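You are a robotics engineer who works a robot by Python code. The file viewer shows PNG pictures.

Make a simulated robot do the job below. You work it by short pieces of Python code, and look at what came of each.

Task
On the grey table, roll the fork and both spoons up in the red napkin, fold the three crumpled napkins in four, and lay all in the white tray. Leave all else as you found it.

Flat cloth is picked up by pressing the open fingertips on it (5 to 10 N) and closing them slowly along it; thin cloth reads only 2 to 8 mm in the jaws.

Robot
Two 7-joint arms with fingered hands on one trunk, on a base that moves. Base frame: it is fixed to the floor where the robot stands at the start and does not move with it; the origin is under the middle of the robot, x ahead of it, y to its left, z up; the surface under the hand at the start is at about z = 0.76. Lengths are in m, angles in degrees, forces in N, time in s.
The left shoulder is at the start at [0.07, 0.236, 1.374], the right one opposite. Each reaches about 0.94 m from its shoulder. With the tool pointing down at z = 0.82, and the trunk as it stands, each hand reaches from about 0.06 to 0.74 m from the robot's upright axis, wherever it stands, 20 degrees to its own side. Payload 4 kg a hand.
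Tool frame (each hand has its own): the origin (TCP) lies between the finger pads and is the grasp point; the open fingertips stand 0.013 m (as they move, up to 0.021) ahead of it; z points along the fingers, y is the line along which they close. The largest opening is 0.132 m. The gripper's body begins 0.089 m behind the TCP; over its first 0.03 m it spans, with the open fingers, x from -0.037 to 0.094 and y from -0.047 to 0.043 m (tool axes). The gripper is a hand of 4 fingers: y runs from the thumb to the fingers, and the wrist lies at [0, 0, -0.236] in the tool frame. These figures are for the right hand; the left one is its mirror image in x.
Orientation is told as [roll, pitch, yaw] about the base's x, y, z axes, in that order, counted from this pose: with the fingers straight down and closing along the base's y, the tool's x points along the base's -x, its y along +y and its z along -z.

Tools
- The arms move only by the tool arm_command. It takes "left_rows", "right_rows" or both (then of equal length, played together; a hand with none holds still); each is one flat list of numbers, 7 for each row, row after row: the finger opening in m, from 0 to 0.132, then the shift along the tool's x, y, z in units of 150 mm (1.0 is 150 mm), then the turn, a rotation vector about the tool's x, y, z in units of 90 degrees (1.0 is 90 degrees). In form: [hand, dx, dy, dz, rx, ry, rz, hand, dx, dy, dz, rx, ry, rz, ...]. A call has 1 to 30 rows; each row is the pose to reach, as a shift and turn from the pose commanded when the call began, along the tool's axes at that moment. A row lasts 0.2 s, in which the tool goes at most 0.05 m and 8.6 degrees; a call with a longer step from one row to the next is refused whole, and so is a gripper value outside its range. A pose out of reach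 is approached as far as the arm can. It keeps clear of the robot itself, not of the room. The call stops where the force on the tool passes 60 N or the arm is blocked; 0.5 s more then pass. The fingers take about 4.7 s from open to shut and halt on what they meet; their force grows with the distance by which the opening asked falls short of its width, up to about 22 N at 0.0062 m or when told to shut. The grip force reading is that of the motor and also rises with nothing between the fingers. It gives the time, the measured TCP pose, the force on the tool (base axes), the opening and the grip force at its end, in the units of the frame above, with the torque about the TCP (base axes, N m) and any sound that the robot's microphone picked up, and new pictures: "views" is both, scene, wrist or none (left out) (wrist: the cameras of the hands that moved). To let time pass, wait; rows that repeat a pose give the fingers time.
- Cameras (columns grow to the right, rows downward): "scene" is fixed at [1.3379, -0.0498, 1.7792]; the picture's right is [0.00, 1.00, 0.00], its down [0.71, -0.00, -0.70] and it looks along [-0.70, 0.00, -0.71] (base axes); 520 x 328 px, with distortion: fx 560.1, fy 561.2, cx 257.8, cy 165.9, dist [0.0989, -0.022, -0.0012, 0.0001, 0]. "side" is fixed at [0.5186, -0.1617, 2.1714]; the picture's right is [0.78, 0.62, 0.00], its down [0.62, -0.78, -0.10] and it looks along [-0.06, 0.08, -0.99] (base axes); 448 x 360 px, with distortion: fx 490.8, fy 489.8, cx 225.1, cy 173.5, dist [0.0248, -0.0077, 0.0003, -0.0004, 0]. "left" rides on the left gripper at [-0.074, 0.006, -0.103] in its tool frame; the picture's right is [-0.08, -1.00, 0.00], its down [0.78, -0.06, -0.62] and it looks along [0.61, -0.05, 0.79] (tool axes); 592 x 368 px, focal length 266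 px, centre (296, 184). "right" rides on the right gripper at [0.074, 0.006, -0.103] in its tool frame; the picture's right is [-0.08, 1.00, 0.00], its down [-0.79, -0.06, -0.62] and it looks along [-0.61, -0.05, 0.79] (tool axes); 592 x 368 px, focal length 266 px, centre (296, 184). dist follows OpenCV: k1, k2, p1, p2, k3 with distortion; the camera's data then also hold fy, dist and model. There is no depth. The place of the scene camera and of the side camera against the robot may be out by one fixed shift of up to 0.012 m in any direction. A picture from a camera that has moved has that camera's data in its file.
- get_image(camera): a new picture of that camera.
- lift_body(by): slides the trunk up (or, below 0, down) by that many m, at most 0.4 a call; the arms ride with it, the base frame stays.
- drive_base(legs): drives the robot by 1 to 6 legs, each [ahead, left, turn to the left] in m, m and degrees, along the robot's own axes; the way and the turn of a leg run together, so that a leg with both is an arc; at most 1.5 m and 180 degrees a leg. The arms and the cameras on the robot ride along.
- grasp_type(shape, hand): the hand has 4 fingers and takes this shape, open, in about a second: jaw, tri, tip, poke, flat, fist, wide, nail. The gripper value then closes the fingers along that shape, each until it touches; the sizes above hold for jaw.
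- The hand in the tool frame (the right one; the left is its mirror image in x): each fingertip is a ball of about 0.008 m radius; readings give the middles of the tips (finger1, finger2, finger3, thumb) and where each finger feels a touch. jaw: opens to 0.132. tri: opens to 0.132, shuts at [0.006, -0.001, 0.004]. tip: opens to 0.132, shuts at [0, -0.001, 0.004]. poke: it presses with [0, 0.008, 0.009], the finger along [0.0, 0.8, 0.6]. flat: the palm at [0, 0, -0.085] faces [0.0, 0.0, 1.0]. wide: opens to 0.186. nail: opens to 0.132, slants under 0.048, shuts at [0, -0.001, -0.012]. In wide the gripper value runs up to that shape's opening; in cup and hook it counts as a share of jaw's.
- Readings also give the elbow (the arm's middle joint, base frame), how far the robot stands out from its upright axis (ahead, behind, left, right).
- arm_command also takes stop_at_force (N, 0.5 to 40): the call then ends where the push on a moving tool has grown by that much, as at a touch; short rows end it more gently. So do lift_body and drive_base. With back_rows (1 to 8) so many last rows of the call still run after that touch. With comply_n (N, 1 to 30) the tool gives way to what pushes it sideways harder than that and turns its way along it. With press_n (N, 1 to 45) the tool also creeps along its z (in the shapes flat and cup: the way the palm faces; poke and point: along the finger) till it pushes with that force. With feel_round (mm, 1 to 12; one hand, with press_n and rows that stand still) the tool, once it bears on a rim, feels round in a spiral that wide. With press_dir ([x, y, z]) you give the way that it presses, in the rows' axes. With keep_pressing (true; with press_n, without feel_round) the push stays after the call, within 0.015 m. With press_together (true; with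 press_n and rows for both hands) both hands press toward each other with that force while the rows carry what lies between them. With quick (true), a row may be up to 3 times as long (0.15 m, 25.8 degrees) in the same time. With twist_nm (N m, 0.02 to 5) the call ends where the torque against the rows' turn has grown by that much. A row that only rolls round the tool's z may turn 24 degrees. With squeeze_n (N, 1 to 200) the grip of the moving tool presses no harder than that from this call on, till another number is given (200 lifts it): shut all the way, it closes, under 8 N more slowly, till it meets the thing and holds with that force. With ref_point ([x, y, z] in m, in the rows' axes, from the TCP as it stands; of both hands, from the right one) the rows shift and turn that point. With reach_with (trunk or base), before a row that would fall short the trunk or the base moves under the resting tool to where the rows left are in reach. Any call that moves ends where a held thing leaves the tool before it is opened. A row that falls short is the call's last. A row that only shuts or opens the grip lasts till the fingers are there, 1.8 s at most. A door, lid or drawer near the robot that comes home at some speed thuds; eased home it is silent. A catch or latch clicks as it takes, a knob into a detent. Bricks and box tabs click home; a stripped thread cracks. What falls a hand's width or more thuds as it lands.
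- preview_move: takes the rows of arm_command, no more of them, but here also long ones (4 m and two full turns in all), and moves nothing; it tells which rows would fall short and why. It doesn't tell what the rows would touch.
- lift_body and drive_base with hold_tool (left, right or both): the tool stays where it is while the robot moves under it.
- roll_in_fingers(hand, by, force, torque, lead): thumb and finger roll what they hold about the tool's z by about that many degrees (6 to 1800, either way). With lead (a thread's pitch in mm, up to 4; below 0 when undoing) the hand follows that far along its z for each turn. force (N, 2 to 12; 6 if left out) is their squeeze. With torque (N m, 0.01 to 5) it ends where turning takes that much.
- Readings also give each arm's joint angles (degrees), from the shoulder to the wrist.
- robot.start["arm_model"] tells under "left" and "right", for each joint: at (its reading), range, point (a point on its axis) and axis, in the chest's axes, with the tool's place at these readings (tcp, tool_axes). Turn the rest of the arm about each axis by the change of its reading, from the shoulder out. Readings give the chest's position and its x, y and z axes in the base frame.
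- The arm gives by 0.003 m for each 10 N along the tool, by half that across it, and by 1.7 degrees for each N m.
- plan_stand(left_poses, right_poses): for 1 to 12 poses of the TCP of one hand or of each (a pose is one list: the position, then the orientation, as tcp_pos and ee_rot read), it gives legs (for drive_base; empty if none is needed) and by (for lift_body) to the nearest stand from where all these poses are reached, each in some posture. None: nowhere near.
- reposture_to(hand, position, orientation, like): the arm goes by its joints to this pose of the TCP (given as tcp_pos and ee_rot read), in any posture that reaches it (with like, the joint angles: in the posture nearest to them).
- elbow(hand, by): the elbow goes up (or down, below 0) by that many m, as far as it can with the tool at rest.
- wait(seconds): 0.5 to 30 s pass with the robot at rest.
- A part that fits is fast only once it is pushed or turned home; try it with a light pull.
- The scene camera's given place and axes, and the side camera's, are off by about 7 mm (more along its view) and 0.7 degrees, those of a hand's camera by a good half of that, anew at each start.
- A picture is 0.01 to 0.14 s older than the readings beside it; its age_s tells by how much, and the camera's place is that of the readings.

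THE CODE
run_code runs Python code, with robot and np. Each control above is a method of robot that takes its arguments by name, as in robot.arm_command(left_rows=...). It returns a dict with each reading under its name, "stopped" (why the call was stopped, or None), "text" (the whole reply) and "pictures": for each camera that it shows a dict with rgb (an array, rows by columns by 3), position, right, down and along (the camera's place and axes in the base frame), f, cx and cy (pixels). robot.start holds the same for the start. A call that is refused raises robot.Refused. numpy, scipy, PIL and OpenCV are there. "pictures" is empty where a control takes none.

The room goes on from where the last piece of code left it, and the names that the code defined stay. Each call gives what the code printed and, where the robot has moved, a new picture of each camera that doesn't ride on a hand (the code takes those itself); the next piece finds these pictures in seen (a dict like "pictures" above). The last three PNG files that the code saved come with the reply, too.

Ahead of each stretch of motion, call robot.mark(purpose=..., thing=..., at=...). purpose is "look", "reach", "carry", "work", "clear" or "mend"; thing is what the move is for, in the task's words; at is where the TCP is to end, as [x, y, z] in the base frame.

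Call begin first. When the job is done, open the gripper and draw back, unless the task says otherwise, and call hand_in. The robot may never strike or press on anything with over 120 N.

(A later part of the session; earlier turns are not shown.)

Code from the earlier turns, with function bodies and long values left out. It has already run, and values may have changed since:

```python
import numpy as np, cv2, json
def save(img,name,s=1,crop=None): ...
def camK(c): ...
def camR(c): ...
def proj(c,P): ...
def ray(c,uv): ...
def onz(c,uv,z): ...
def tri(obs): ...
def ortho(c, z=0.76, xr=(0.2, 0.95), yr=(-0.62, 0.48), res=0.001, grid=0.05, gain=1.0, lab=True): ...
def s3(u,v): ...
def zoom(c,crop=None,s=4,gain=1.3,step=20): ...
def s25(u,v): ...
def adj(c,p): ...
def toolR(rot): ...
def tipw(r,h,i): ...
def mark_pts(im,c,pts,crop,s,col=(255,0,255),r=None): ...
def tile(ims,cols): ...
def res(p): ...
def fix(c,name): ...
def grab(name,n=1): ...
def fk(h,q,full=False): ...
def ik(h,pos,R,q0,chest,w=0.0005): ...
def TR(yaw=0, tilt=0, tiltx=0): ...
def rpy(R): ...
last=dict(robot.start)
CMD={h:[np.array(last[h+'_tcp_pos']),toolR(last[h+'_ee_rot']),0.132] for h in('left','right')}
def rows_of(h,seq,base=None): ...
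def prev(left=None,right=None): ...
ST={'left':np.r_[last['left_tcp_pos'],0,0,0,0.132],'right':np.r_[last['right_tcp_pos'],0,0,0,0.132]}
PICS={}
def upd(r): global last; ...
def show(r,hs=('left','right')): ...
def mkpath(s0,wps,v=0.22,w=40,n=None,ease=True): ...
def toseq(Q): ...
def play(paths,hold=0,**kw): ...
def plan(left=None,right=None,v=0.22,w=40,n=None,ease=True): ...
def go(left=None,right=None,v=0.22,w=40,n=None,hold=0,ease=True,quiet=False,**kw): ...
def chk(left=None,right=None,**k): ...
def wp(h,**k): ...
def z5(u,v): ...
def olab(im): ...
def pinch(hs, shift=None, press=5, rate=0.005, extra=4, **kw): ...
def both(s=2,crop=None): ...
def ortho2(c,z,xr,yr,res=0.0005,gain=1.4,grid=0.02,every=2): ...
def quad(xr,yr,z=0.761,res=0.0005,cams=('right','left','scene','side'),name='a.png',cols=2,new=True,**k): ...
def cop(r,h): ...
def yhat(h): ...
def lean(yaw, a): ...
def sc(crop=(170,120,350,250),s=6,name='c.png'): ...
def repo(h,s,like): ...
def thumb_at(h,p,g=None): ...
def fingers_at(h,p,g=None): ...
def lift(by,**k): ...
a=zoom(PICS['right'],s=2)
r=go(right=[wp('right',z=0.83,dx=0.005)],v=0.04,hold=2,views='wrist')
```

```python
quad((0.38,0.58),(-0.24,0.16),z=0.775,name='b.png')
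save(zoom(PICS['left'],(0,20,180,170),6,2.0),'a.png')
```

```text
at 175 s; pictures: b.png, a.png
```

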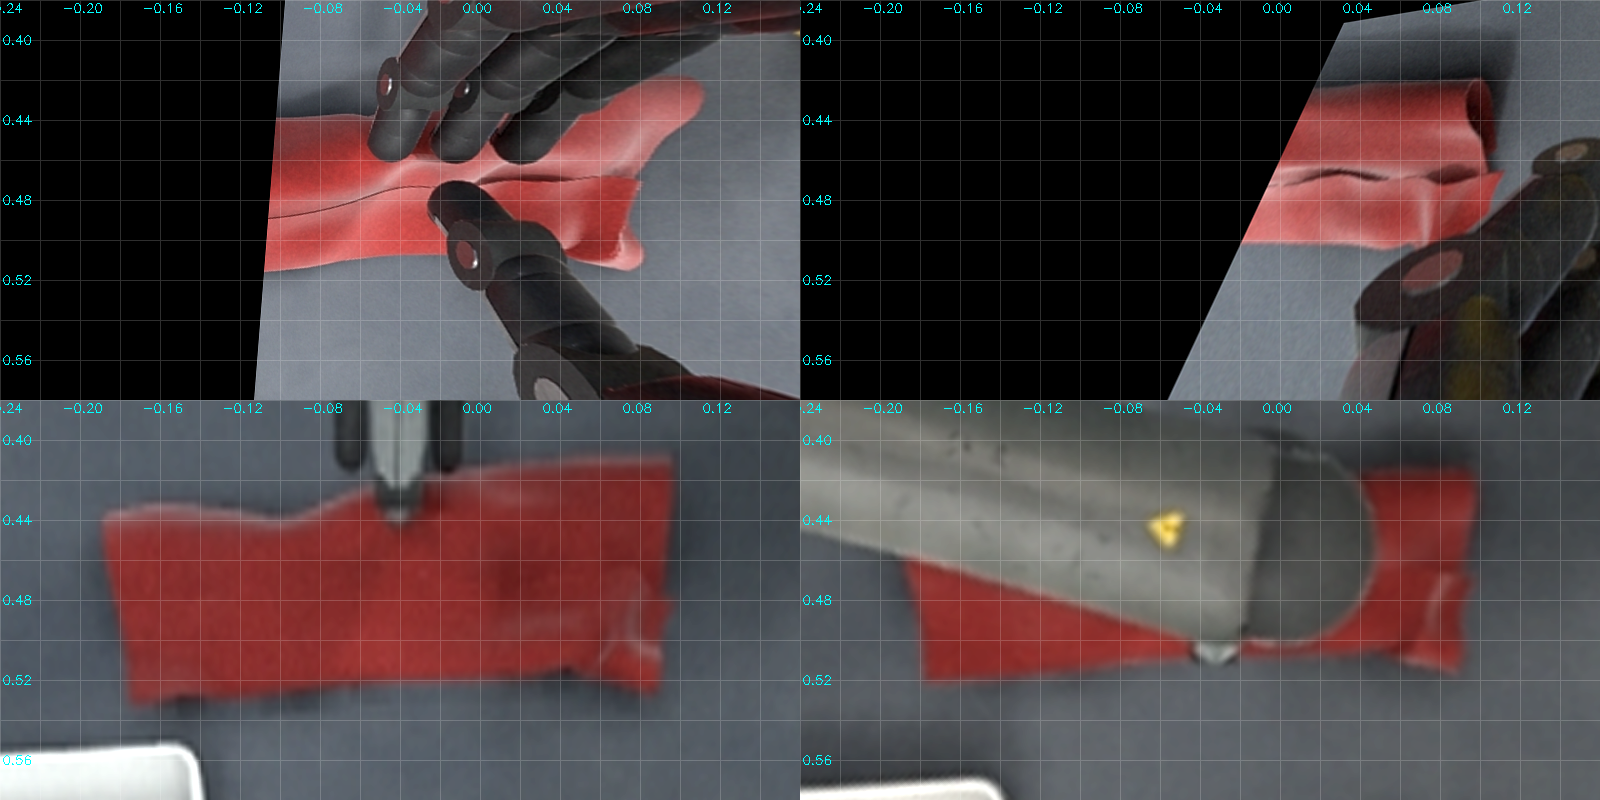

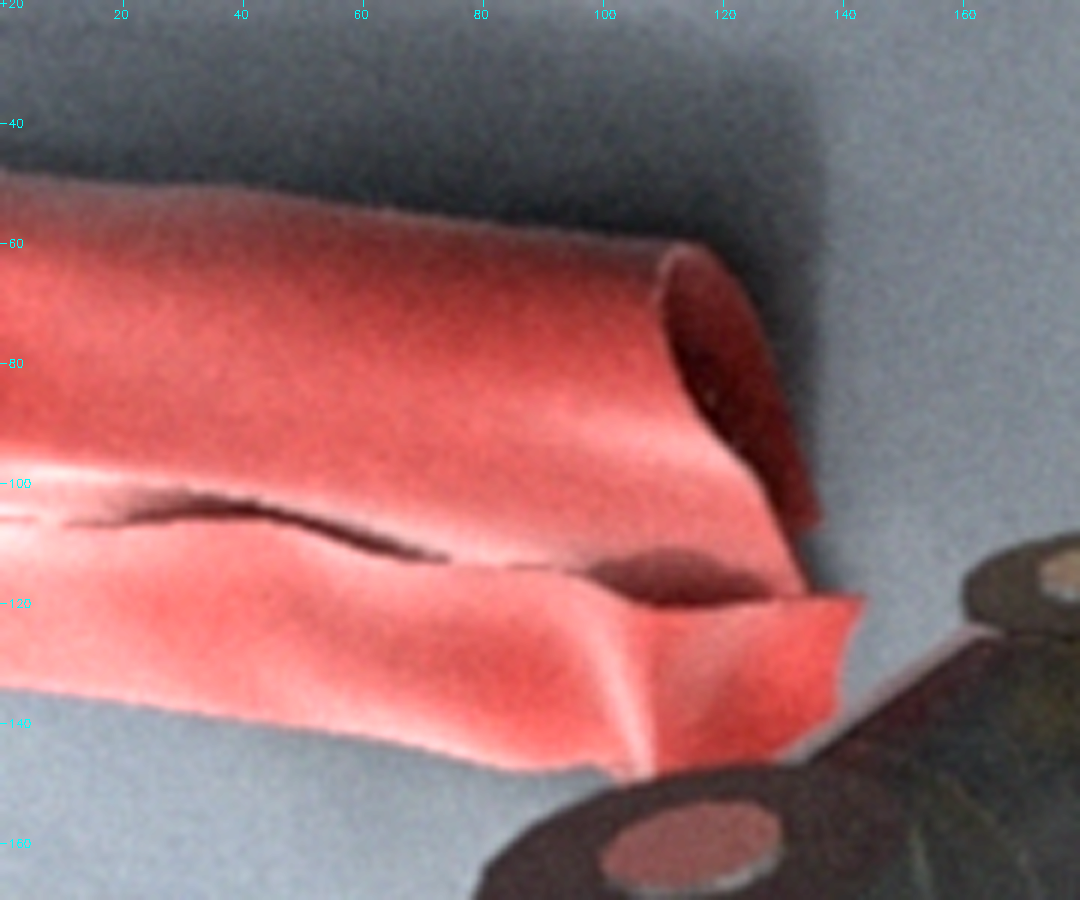

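```python
print(last['right_tcp_pos'],last['right_grip_width'],ST['right'])
def tcp_for(yaw,tilt,tiltx,g,tip,which='f'):
    R=TR(yaw,tilt,tiltx); o=np.array([0,g/2+0.008,0.005]) if which=='f' else np.array([0,-(g/2+0.010),0.004])
    return np.r_[np.array(tip)-R@o,yaw,tilt,tiltx,g]
s1=tcp_for(-84,22,0,0.056,[0.484,-0.045,0.797])
s2=tcp_for(-84,22,0,0.056,[0.484,-0.045,0.773]); s3_=tcp_for(-84,22,0,0.056,[0.555,-0.04,0.773])
Rw=[[0.458,-0.04,0.838,10,8,0,0.056],s1]
chk(None,Rw+[s2,s3_,[0.455,-0.04,0.775,-84,5,0,0.05],[0.5,-0.1,0.9,-85,0,0,0],[0.72,-0.295,0.87,-87,-12,0,0],[0.80,-0.293,0.79,-87,-30,0,0]])
```

```text
[0.4613, -0.0377, 0.8241] 0.0067 [ 4.613e-01 -3.770e-02  8.241e-01  9.000e+01  0.000e+00  0.000e+00
  0.000e+00]
42 rows: ['every row is in reach']
at 175 s; pictures: scene, side
```

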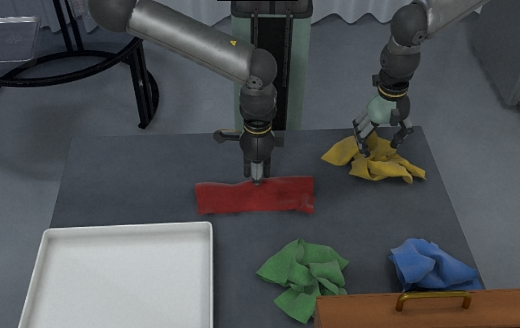

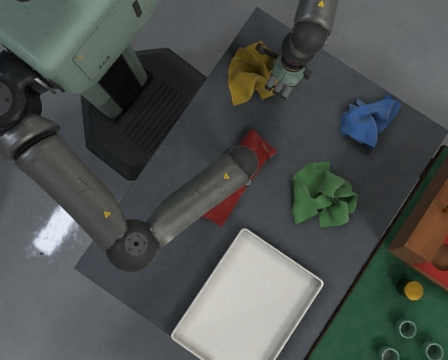

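```python
robot.mark(purpose='mend',thing='red napkin, doubled-back hem',at=[0.52,-0.04,0.79])
r=go(right=Rw,v=0.1,w=40,views='wrist',squeeze_n=200)
save(zoom(PICS['right'],s=2),'a.png'); save(ortho2(PICS['right'],0.768,(0.40,0.56),(-0.2,0.06),0.0003,grid=0.01),'b.png')
print([tipw(r,'right',i).round(4) for i in range(4)])
```

```text
t 180.5 stopped: None
  right [0.4525, -0.0486, 0.8148] [-21.9, 2.3, -84.6] F [1.1, 0.5, 0.3] w 0.0546 gf 0.0 q [83.7, 8.7, -113.8, 74.6, -73.1, 20.4, 149.9]
   {"right joints allow a turn about the tool's z of": [20.0, -340.0]}
[array([ 0.4816, -0.0223,  0.7975]), array([ 0.4831, -0.0449,  0.7962]), array([ 0.4855, -0.0673,  0.7958]), array([ 0.4166, -0.0527,  0.8248])]
at 180 s; pictures: scene, side, a.png, b.png
```

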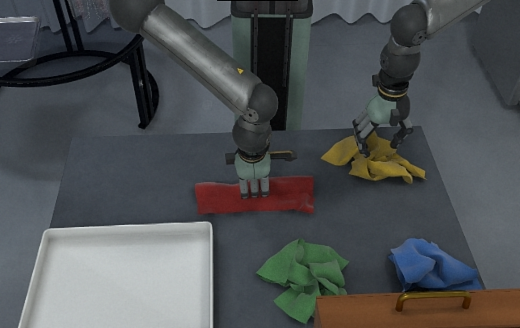

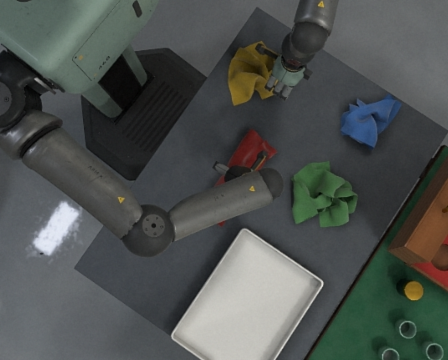

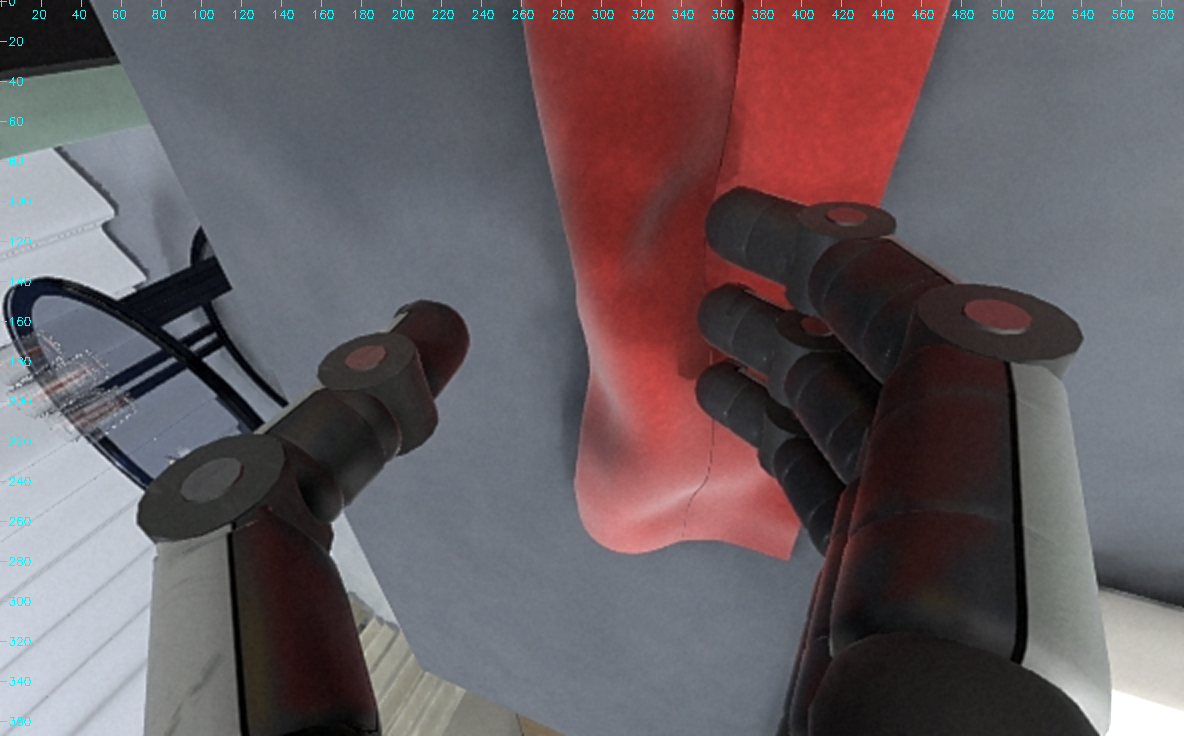

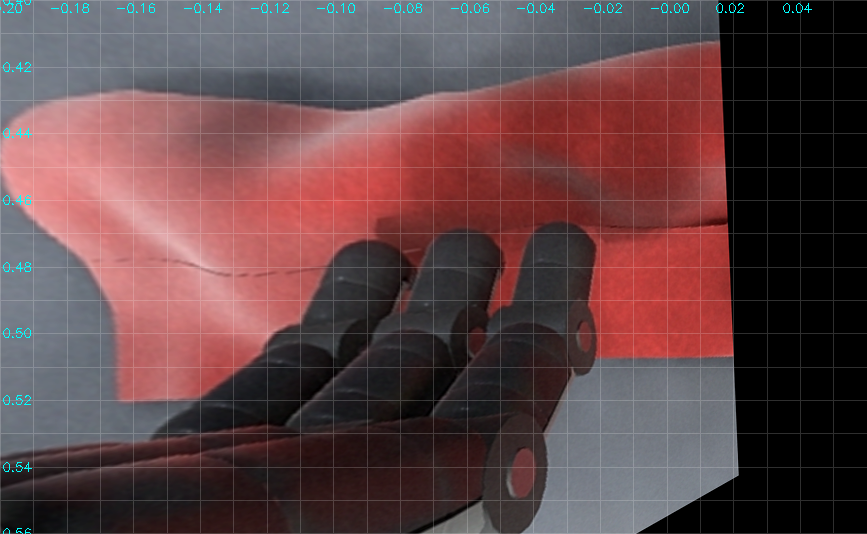

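```python
r=go(right=[wp('right',dx=-0.003,z=0.798),wp('right',dx=-0.003,z=0.786)],v=0.025,stop_at_force=1.5,views='wrist'); a=zoom(PICS['right'],(100,0,592,300),1.6)
print([tipw(r,'right',i).round(4) for i in range(3)])
r=go(right=[wp('right',dx=0.03,dy=0.003)],v=0.03,views='wrist')
save(np.vstack([a,zoom(PICS['right'],(100,0,592,300),1.6)]),'a.png'); sc((170,130,350,260))
```

```text
t 182.3 stopped: stopped in row 7 (right hand): the force on the tool changed by as much as was asked; the commanded pose now lies on the row's line, as far along as the tool got
  right [0.4499, -0.0495, 0.7969] [-21.8, 2.3, -84.4] F [1.0, 0.0, 0.4] w 0.0546 gf 0.0 q [81.7, 8.2, -114.4, 73.0, -72.2, 19.3, 148.9]
   {"right joints allow a turn about the tool's z of": [30.0, -340.0], 'stopped in row 7 (right hand)': "the force on the tool changed by as much as was asked; the commanded pose now lies on the row's line, as far along as the tool got"}
[array([ 0.479 , -0.0231,  0.7796]), array([ 0.4805, -0.0457,  0.7784]), array([ 0.483 , -0.0681,  0.778 ])]
t 184.4 stopped: None
  right [0.4799, -0.0463, 0.7969] [-21.9, 2.3, -84.4] F [0.7, 0.3, 0.8] w 0.0546 gf 0.0 q [81.9, 3.9, -116.3, 62.9, -73.2, 23.6, 143.3]
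   {"right joints allow a turn about the tool's z of": [30.0, -340.0]}
at 184 s; pictures: scene, side, a.png, c.png
```

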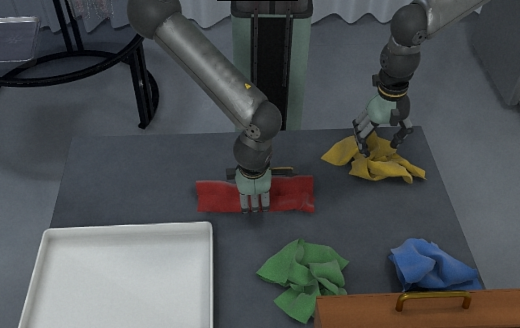

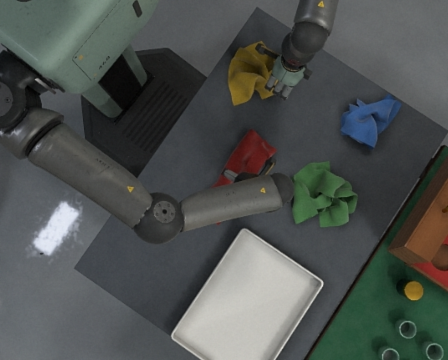

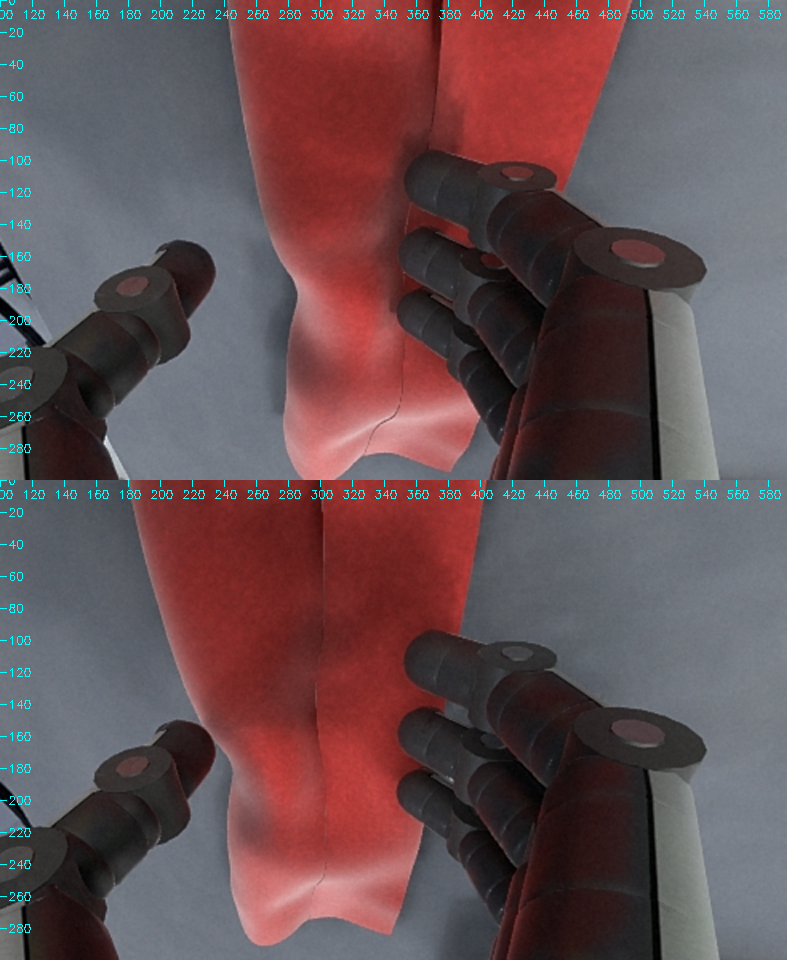

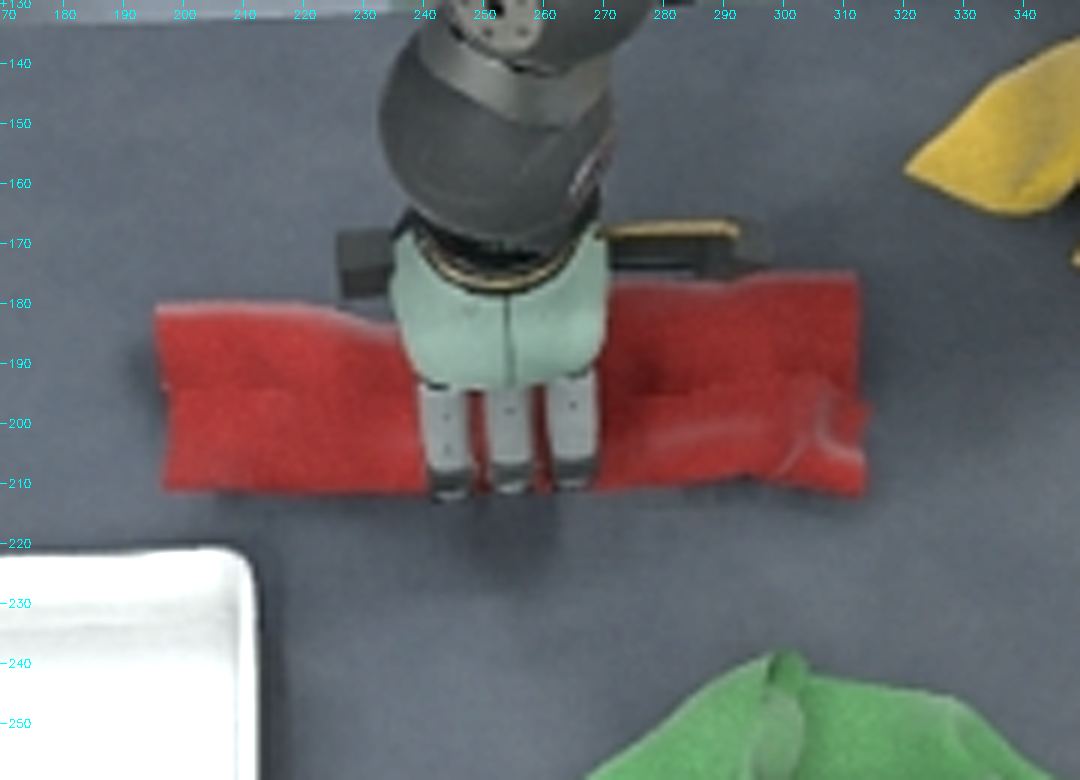

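```python
s1=tcp_for(-86,22,0,0.056,[0.49,-0.02,0.786]); s2=tcp_for(-86,22,0,0.056,[0.478,-0.012,0.775])
r=go(right=[s1,s2],v=0.05,quiet=True)
r=go(right=[wp('right')],n=4,press_n=3,views='wrist'); a=zoom(PICS['right'],(100,0,592,300),1.6)
print([tipw(r,'right',i).round(4) for i in range(3)])
r=go(right=[wp('right',dx=0.03,dy=0.002,dz=0.0005)],v=0.03,views='wrist')
save(np.vstack([a,zoom(PICS['right'],(100,0,592,300),1.6)]),'a.png'); sc((170,130,350,260))
```

```text
t 187.1 stopped: None
  right [0.446, -0.0145, 0.791] [-22.1, 1.8, -86.3] F [1.1, 0.5, 0.6] w 0.0546 gf 0.1 q [79.7, 3.4, -112.9, 68.2, -73.2, 19.0, 151.2]
   {'left_mean force': [-0.15, -0.31, 0.03], 'right_mean force': [1.11, 0.48, 0.63], "right joints allow a turn about the tool's z of": [20.0, -340.0]}
[array([0.4758, 0.0107, 0.7734]), array([ 0.4766, -0.0118,  0.7723]), array([ 0.4784, -0.0344,  0.7721])]
t 188.9 stopped: None
  right [0.4753, -0.0125, 0.7915] [-21.7, 1.7, -86.3] F [1.0, 0.2, 0.5] w 0.0546 gf 0.1 q [80.0, -0.6, -114.9, 58.7, -74.1, 22.8, 145.9]
   {"right joints allow a turn about the tool's z of": [30.0, -340.0]}
at 189 s; pictures: scene, side, a.png, c.png
```

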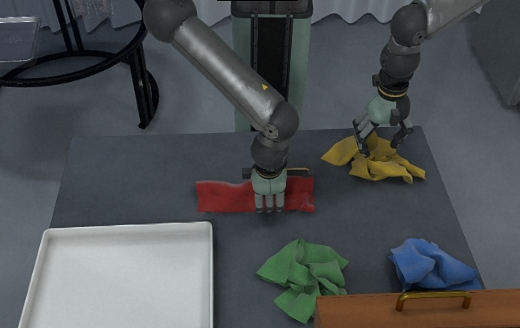

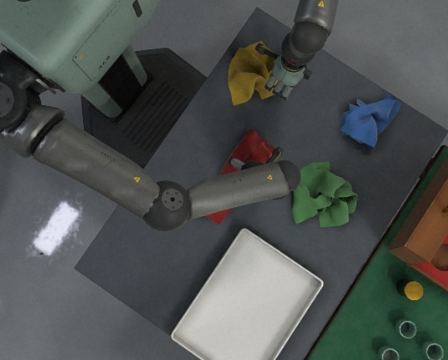

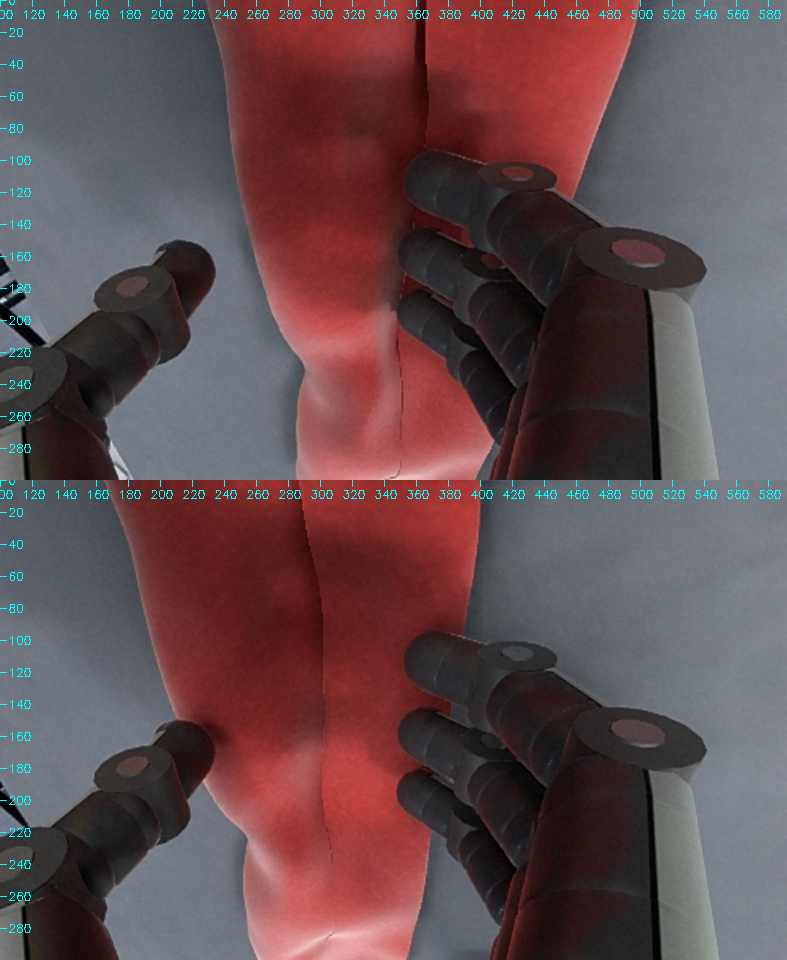

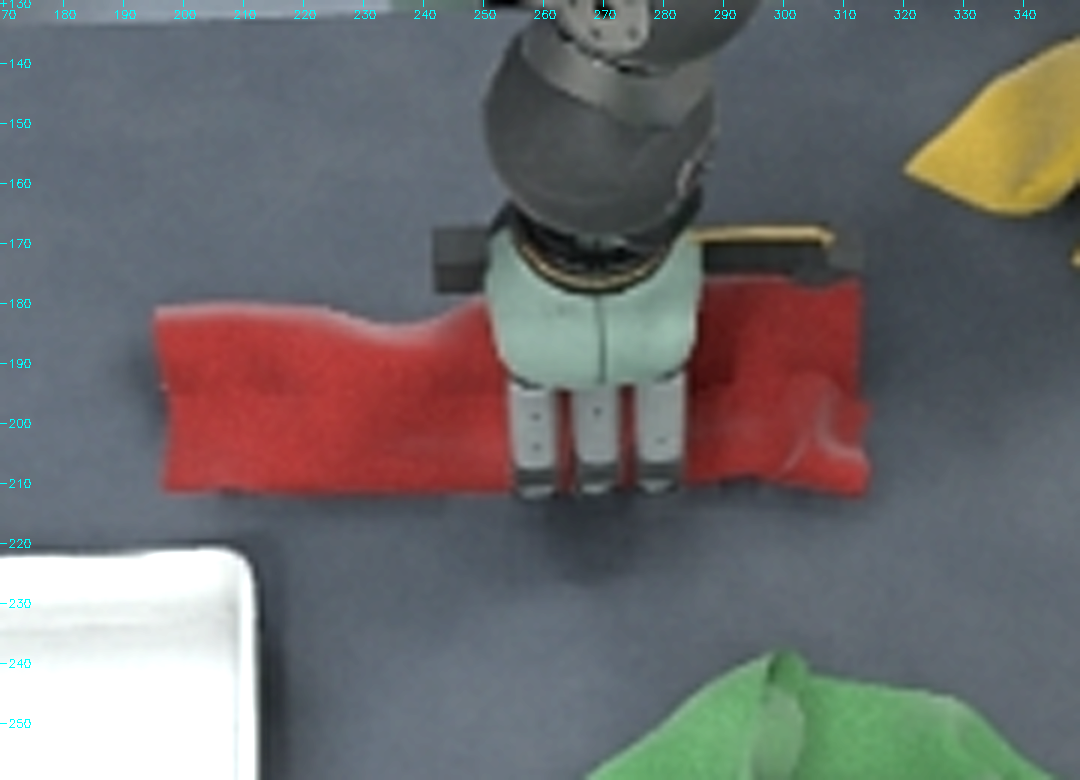

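```python
s1=tcp_for(-86,24,0,0.056,[0.49,-0.013,0.780]); s2=tcp_for(-86,24,0,0.056,[0.478,-0.012,0.772])
r=go(right=[s1,s2],v=0.05,quiet=True)
r=go(right=[wp('right')],n=8,press_n=4,views='wrist'); a=zoom(PICS['right'],(100,0,592,300),1.6)
print([tipw(r,'right',i).round(4) for i in range(3)])
if r['right_contact_force'][2]>2.2:
    r=go(right=[wp('right',dx=0.03,dy=0.002)],v=0.025,press_n=4,views='wrist')
save(np.vstack([a,zoom(PICS['right'],(100,0,592,300),1.6)]),'a.png'); sc((170,130,350,260))
```

```text
t 192.2 stopped: None
  right [0.4453, -0.0144, 0.7887] [-23.9, 1.7, -86.3] F [1.3, 0.8, 2.6] w 0.0547 gf 0.1 q [80.6, 1.4, -116.5, 65.8, -71.7, 23.7, 150.8]
   {'left_mean force': [-0.14, -0.33, 0.16], 'right_mean force': [1.36, 0.61, 1.64], "right joints allow a turn about the tool's z of": [30.0, -340.0]}
[array([0.4745, 0.0108, 0.77  ]), array([ 0.4753, -0.0118,  0.769 ]), array([ 0.4771, -0.0343,  0.7689])]
t 194.5 stopped: None
  right [0.473, -0.0111, 0.787] [-23.8, 1.6, -86.4] F [-2.0, 0.8, 10.1] w 0.0549 gf 0.1 q [80.4, -3.5, -119.5, 54.6, -72.7, 28.8, 145.0]
   {"right joints allow a turn about the tool's z of": [30.0, -340.0]}
at 195 s; pictures: scene, side, a.png, c.png
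```

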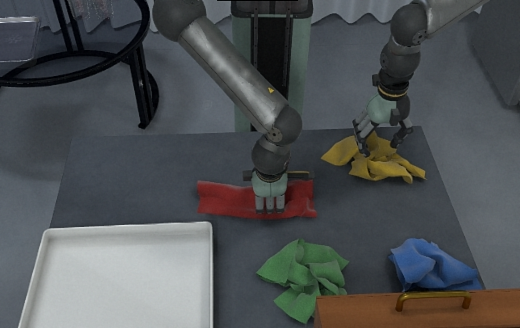

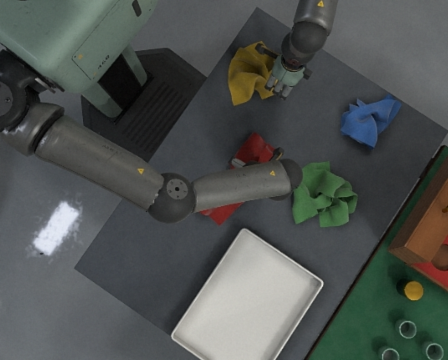

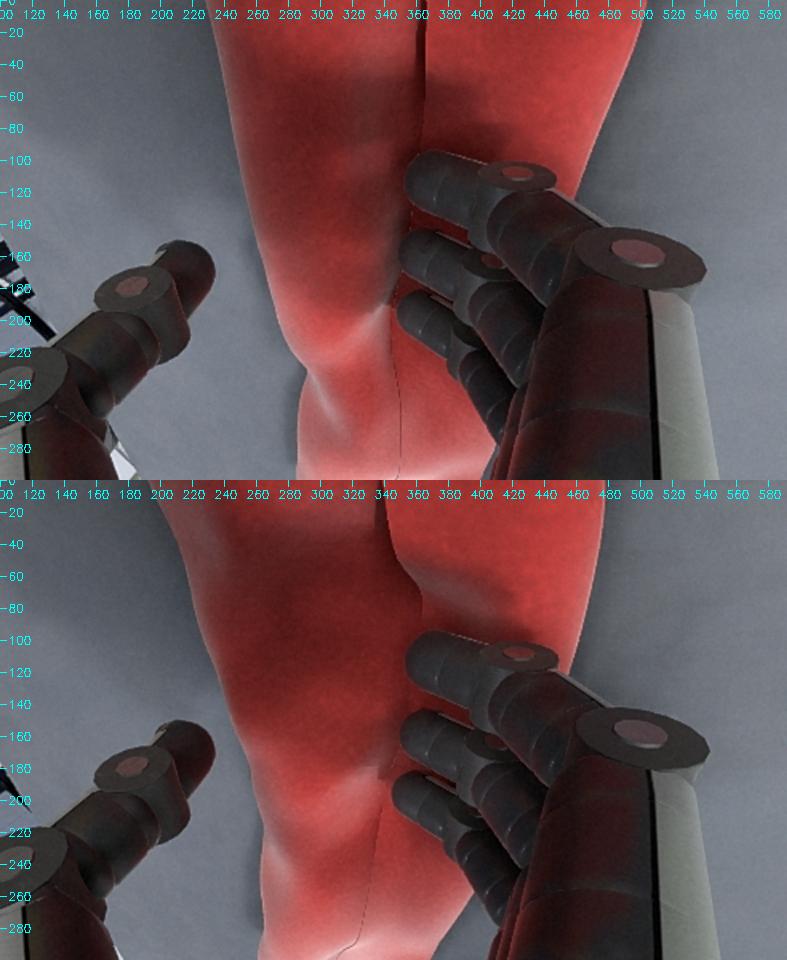

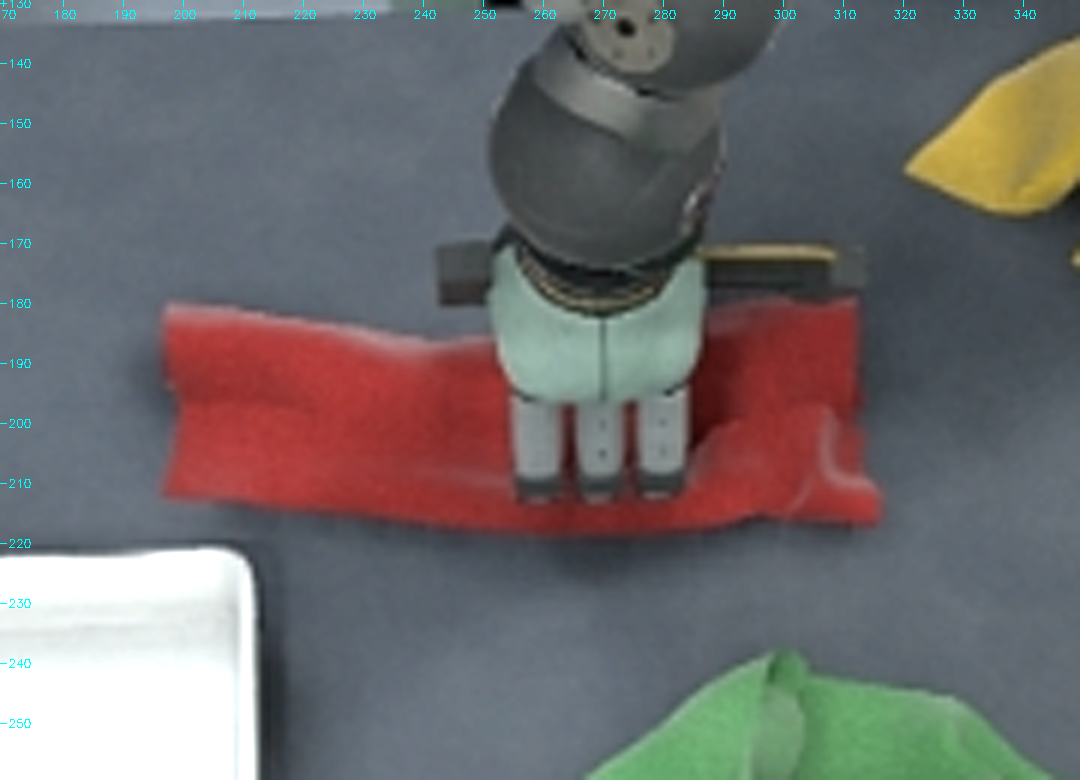

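```python
ST['right'][:3]=CMD['right'][0]
r=go(right=[wp('right',z=0.81),[0.465,-0.04,0.825,-88,6,0,0.056]],v=0.06,views='wrist')
PICS['left']=grab('left'); both(); quad((0.38,0.58),(-0.24,0.16),z=0.768,name='b.png')
```

```text
t 196.5 stopped: None
  right [0.4655, -0.0407, 0.8225] [-6.3, 0.4, -88.0] F [0.5, 0.1, 0.6] w 0.0557 gf 0.1 q [85.4, 13.7, -111.3, 90.5, -68.8, 1.2, 164.8]
   {"right joints allow a turn about the tool's z of": [10.0, -350.0]}
at 197 s; pictures: scene, side, a.png, b.png
```

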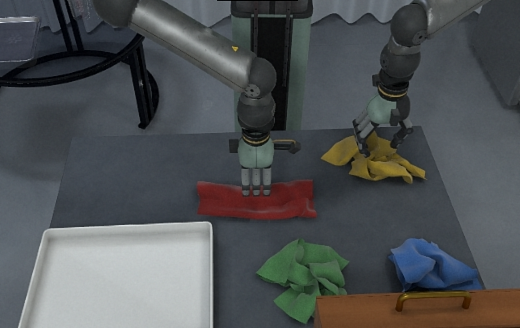

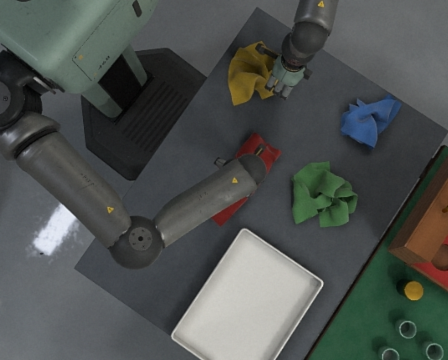

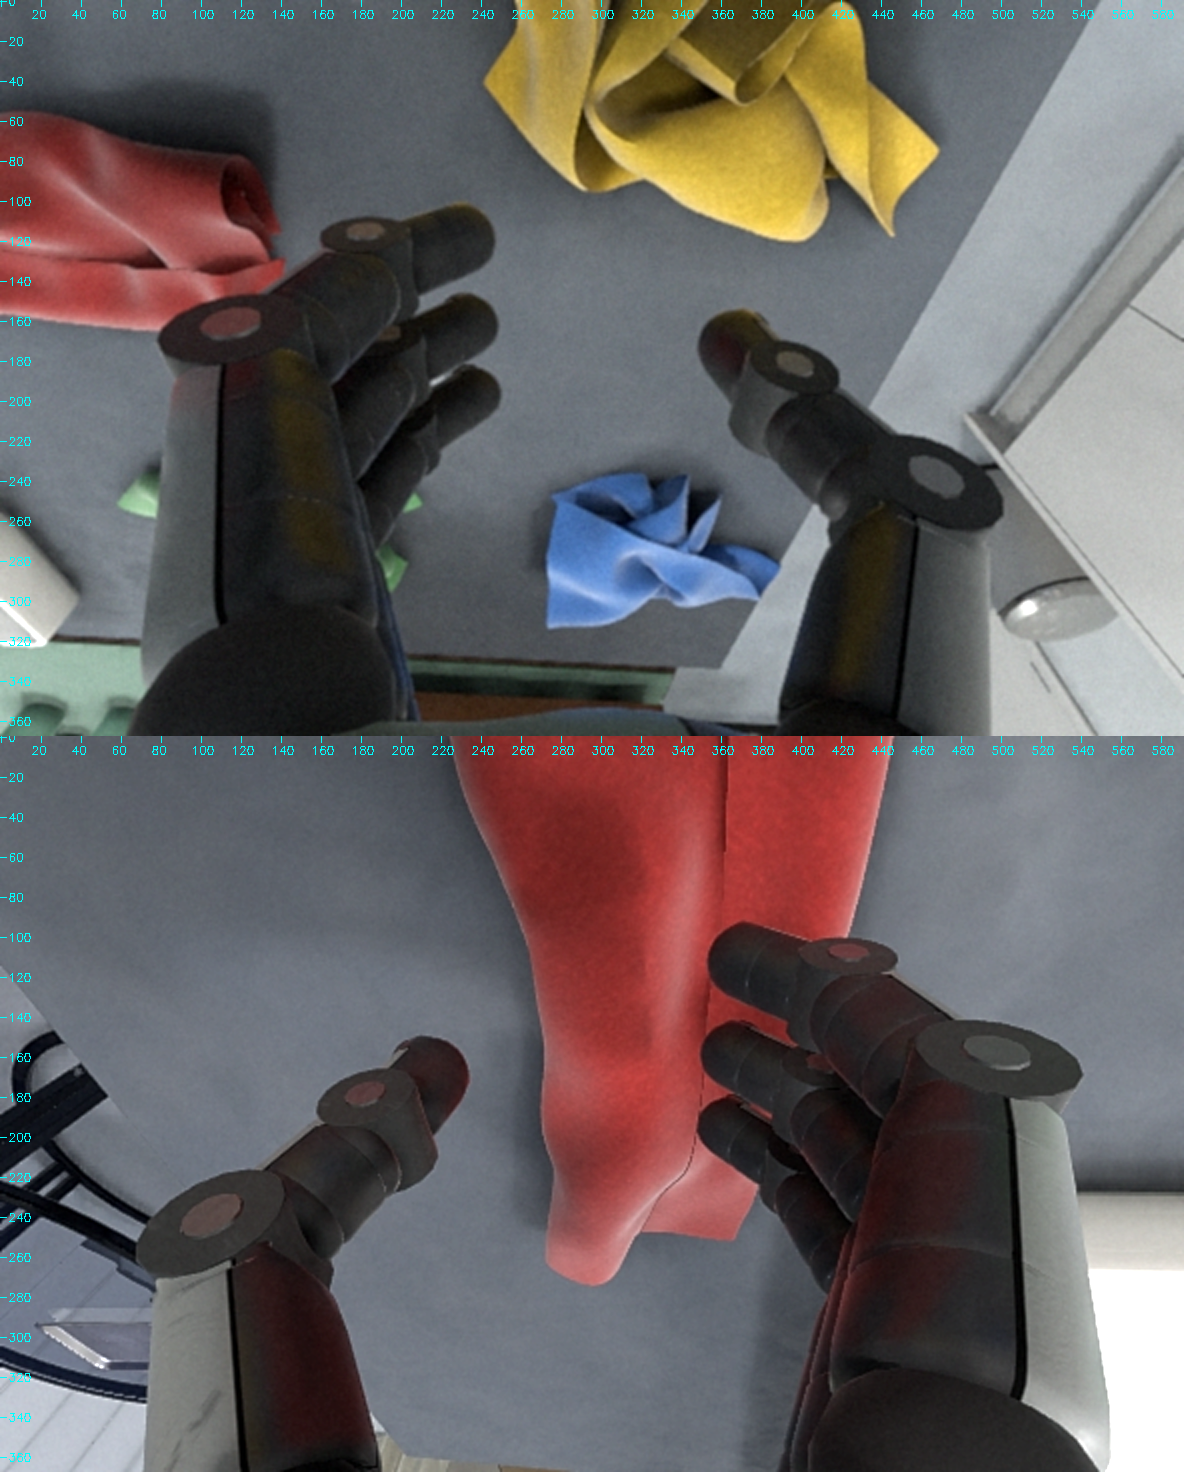

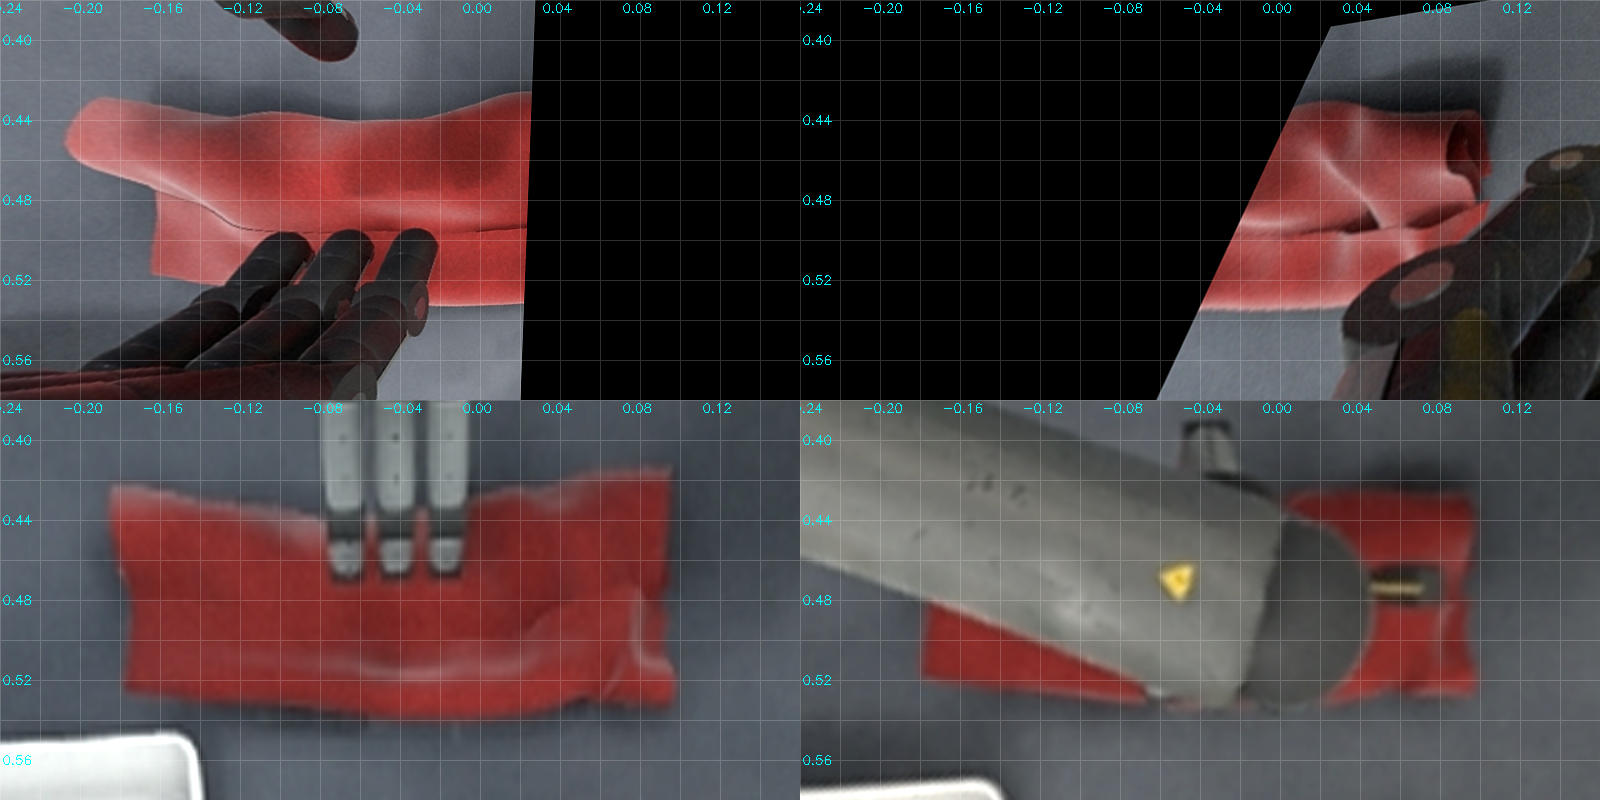

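```python
robot.mark(purpose='reach',thing='red napkin roll',at=[0.461,-0.034,0.773])
r=go(right=[[0.461,-0.034,0.80,-86,1,0,0.049],[0.461,-0.034,0.777,-86,1,0,0.049]],v=0.05)
r=go(right=[wp('right')],n=7,press_n=5,views='wrist'); a=zoom(PICS['right'],s=2); print(cop(r,'right'),[tipw(r,'right',i).round(4) for i in range(4)])
save(a,'a.png')
```

```text
t 198.3 stopped: None
  right [0.461, -0.0347, 0.7765] [-1.1, -0.1, -86.2] F [0.0, 0.7, 1.5] w 0.0493 gf 0.1 q [79.6, 12.7, -112.2, 89.8, -65.8, -9.2, 163.2]
   {"right joints allow a turn about the tool's z of": [10.0, -350.0]}
t 199.9 stopped: None
  right [0.4612, -0.034, 0.7742] [-0.4, 0.2, -85.7] F [-0.2, 0.6, 3.3] w 0.0491 gf 0.0 q [79.4, 12.9, -112.4, 90.3, -65.0, -10.2, 162.7]
   {'left_mean force': [-0.08, -0.31, -0.01], 'right_mean force': [0.12, 0.53, 2.83], "right joints allow a turn about the tool's z of": [10.0, -350.0]}
[-0.035  0.032] [array([ 0.4907, -0.0094,  0.7699]), array([ 0.4944, -0.0323,  0.7687]), array([ 0.4946, -0.0548,  0.7689]), array([ 0.427 , -0.037 ,  0.7704])]
at 200 s; pictures: scene, side, a.png
```

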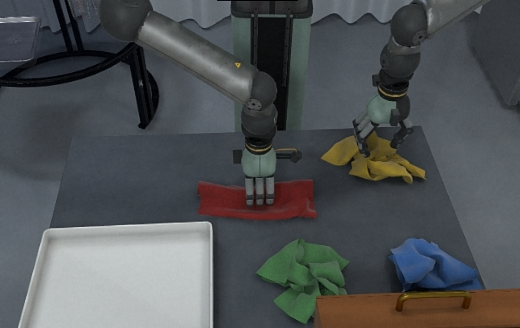

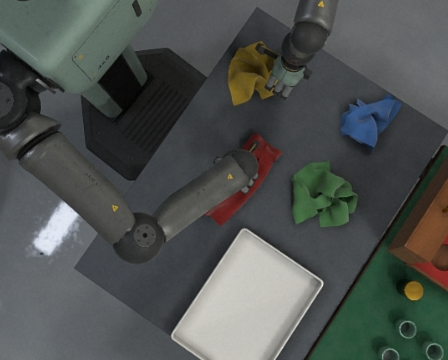

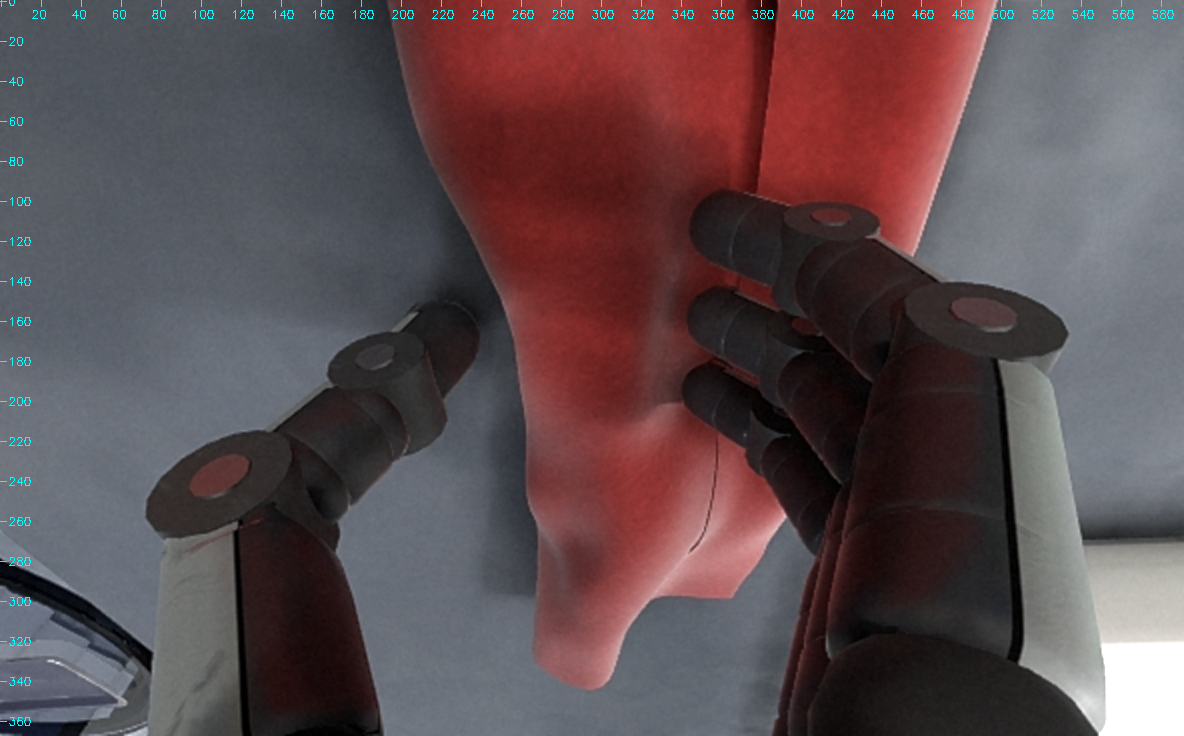

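```python
r=pinch(['right'],None,press=5,rate=0.004,extra=6,views='wrist',squeeze_n=16); print(r['right_fingertips'])
save(zoom(PICS['right'],s=2),'a.png'); sc((170,130,350,260))
```

```text
t 204.7 stopped: None
  right [0.4613, -0.0339, 0.7732] [-1.1, 0.2, -86.0] F [0.8, 0.5, 4.9] w 0.0122 gf 16.0 q [79.2, 12.7, -112.2, 89.3, -65.3, -9.4, 162.5]
   {'left_mean force': [-0.15, -0.29, -0.01], 'right_mean force': [1.07, 0.46, 4.78], 'right_touch': [None, None, None, [-0.0001, -0.0009, -0.0043]], "right joints allow a turn about the tool's z of": [10.0, -350.0]}
[[0.0233, 0.0132, 0.0043], [-0.0002, 0.0117, 0.0046], [-0.0238, 0.0111, 0.0045], [-0.0014, -0.0084, -0.0001]]
at 205 s; pictures: scene, side, a.png, c.png
```

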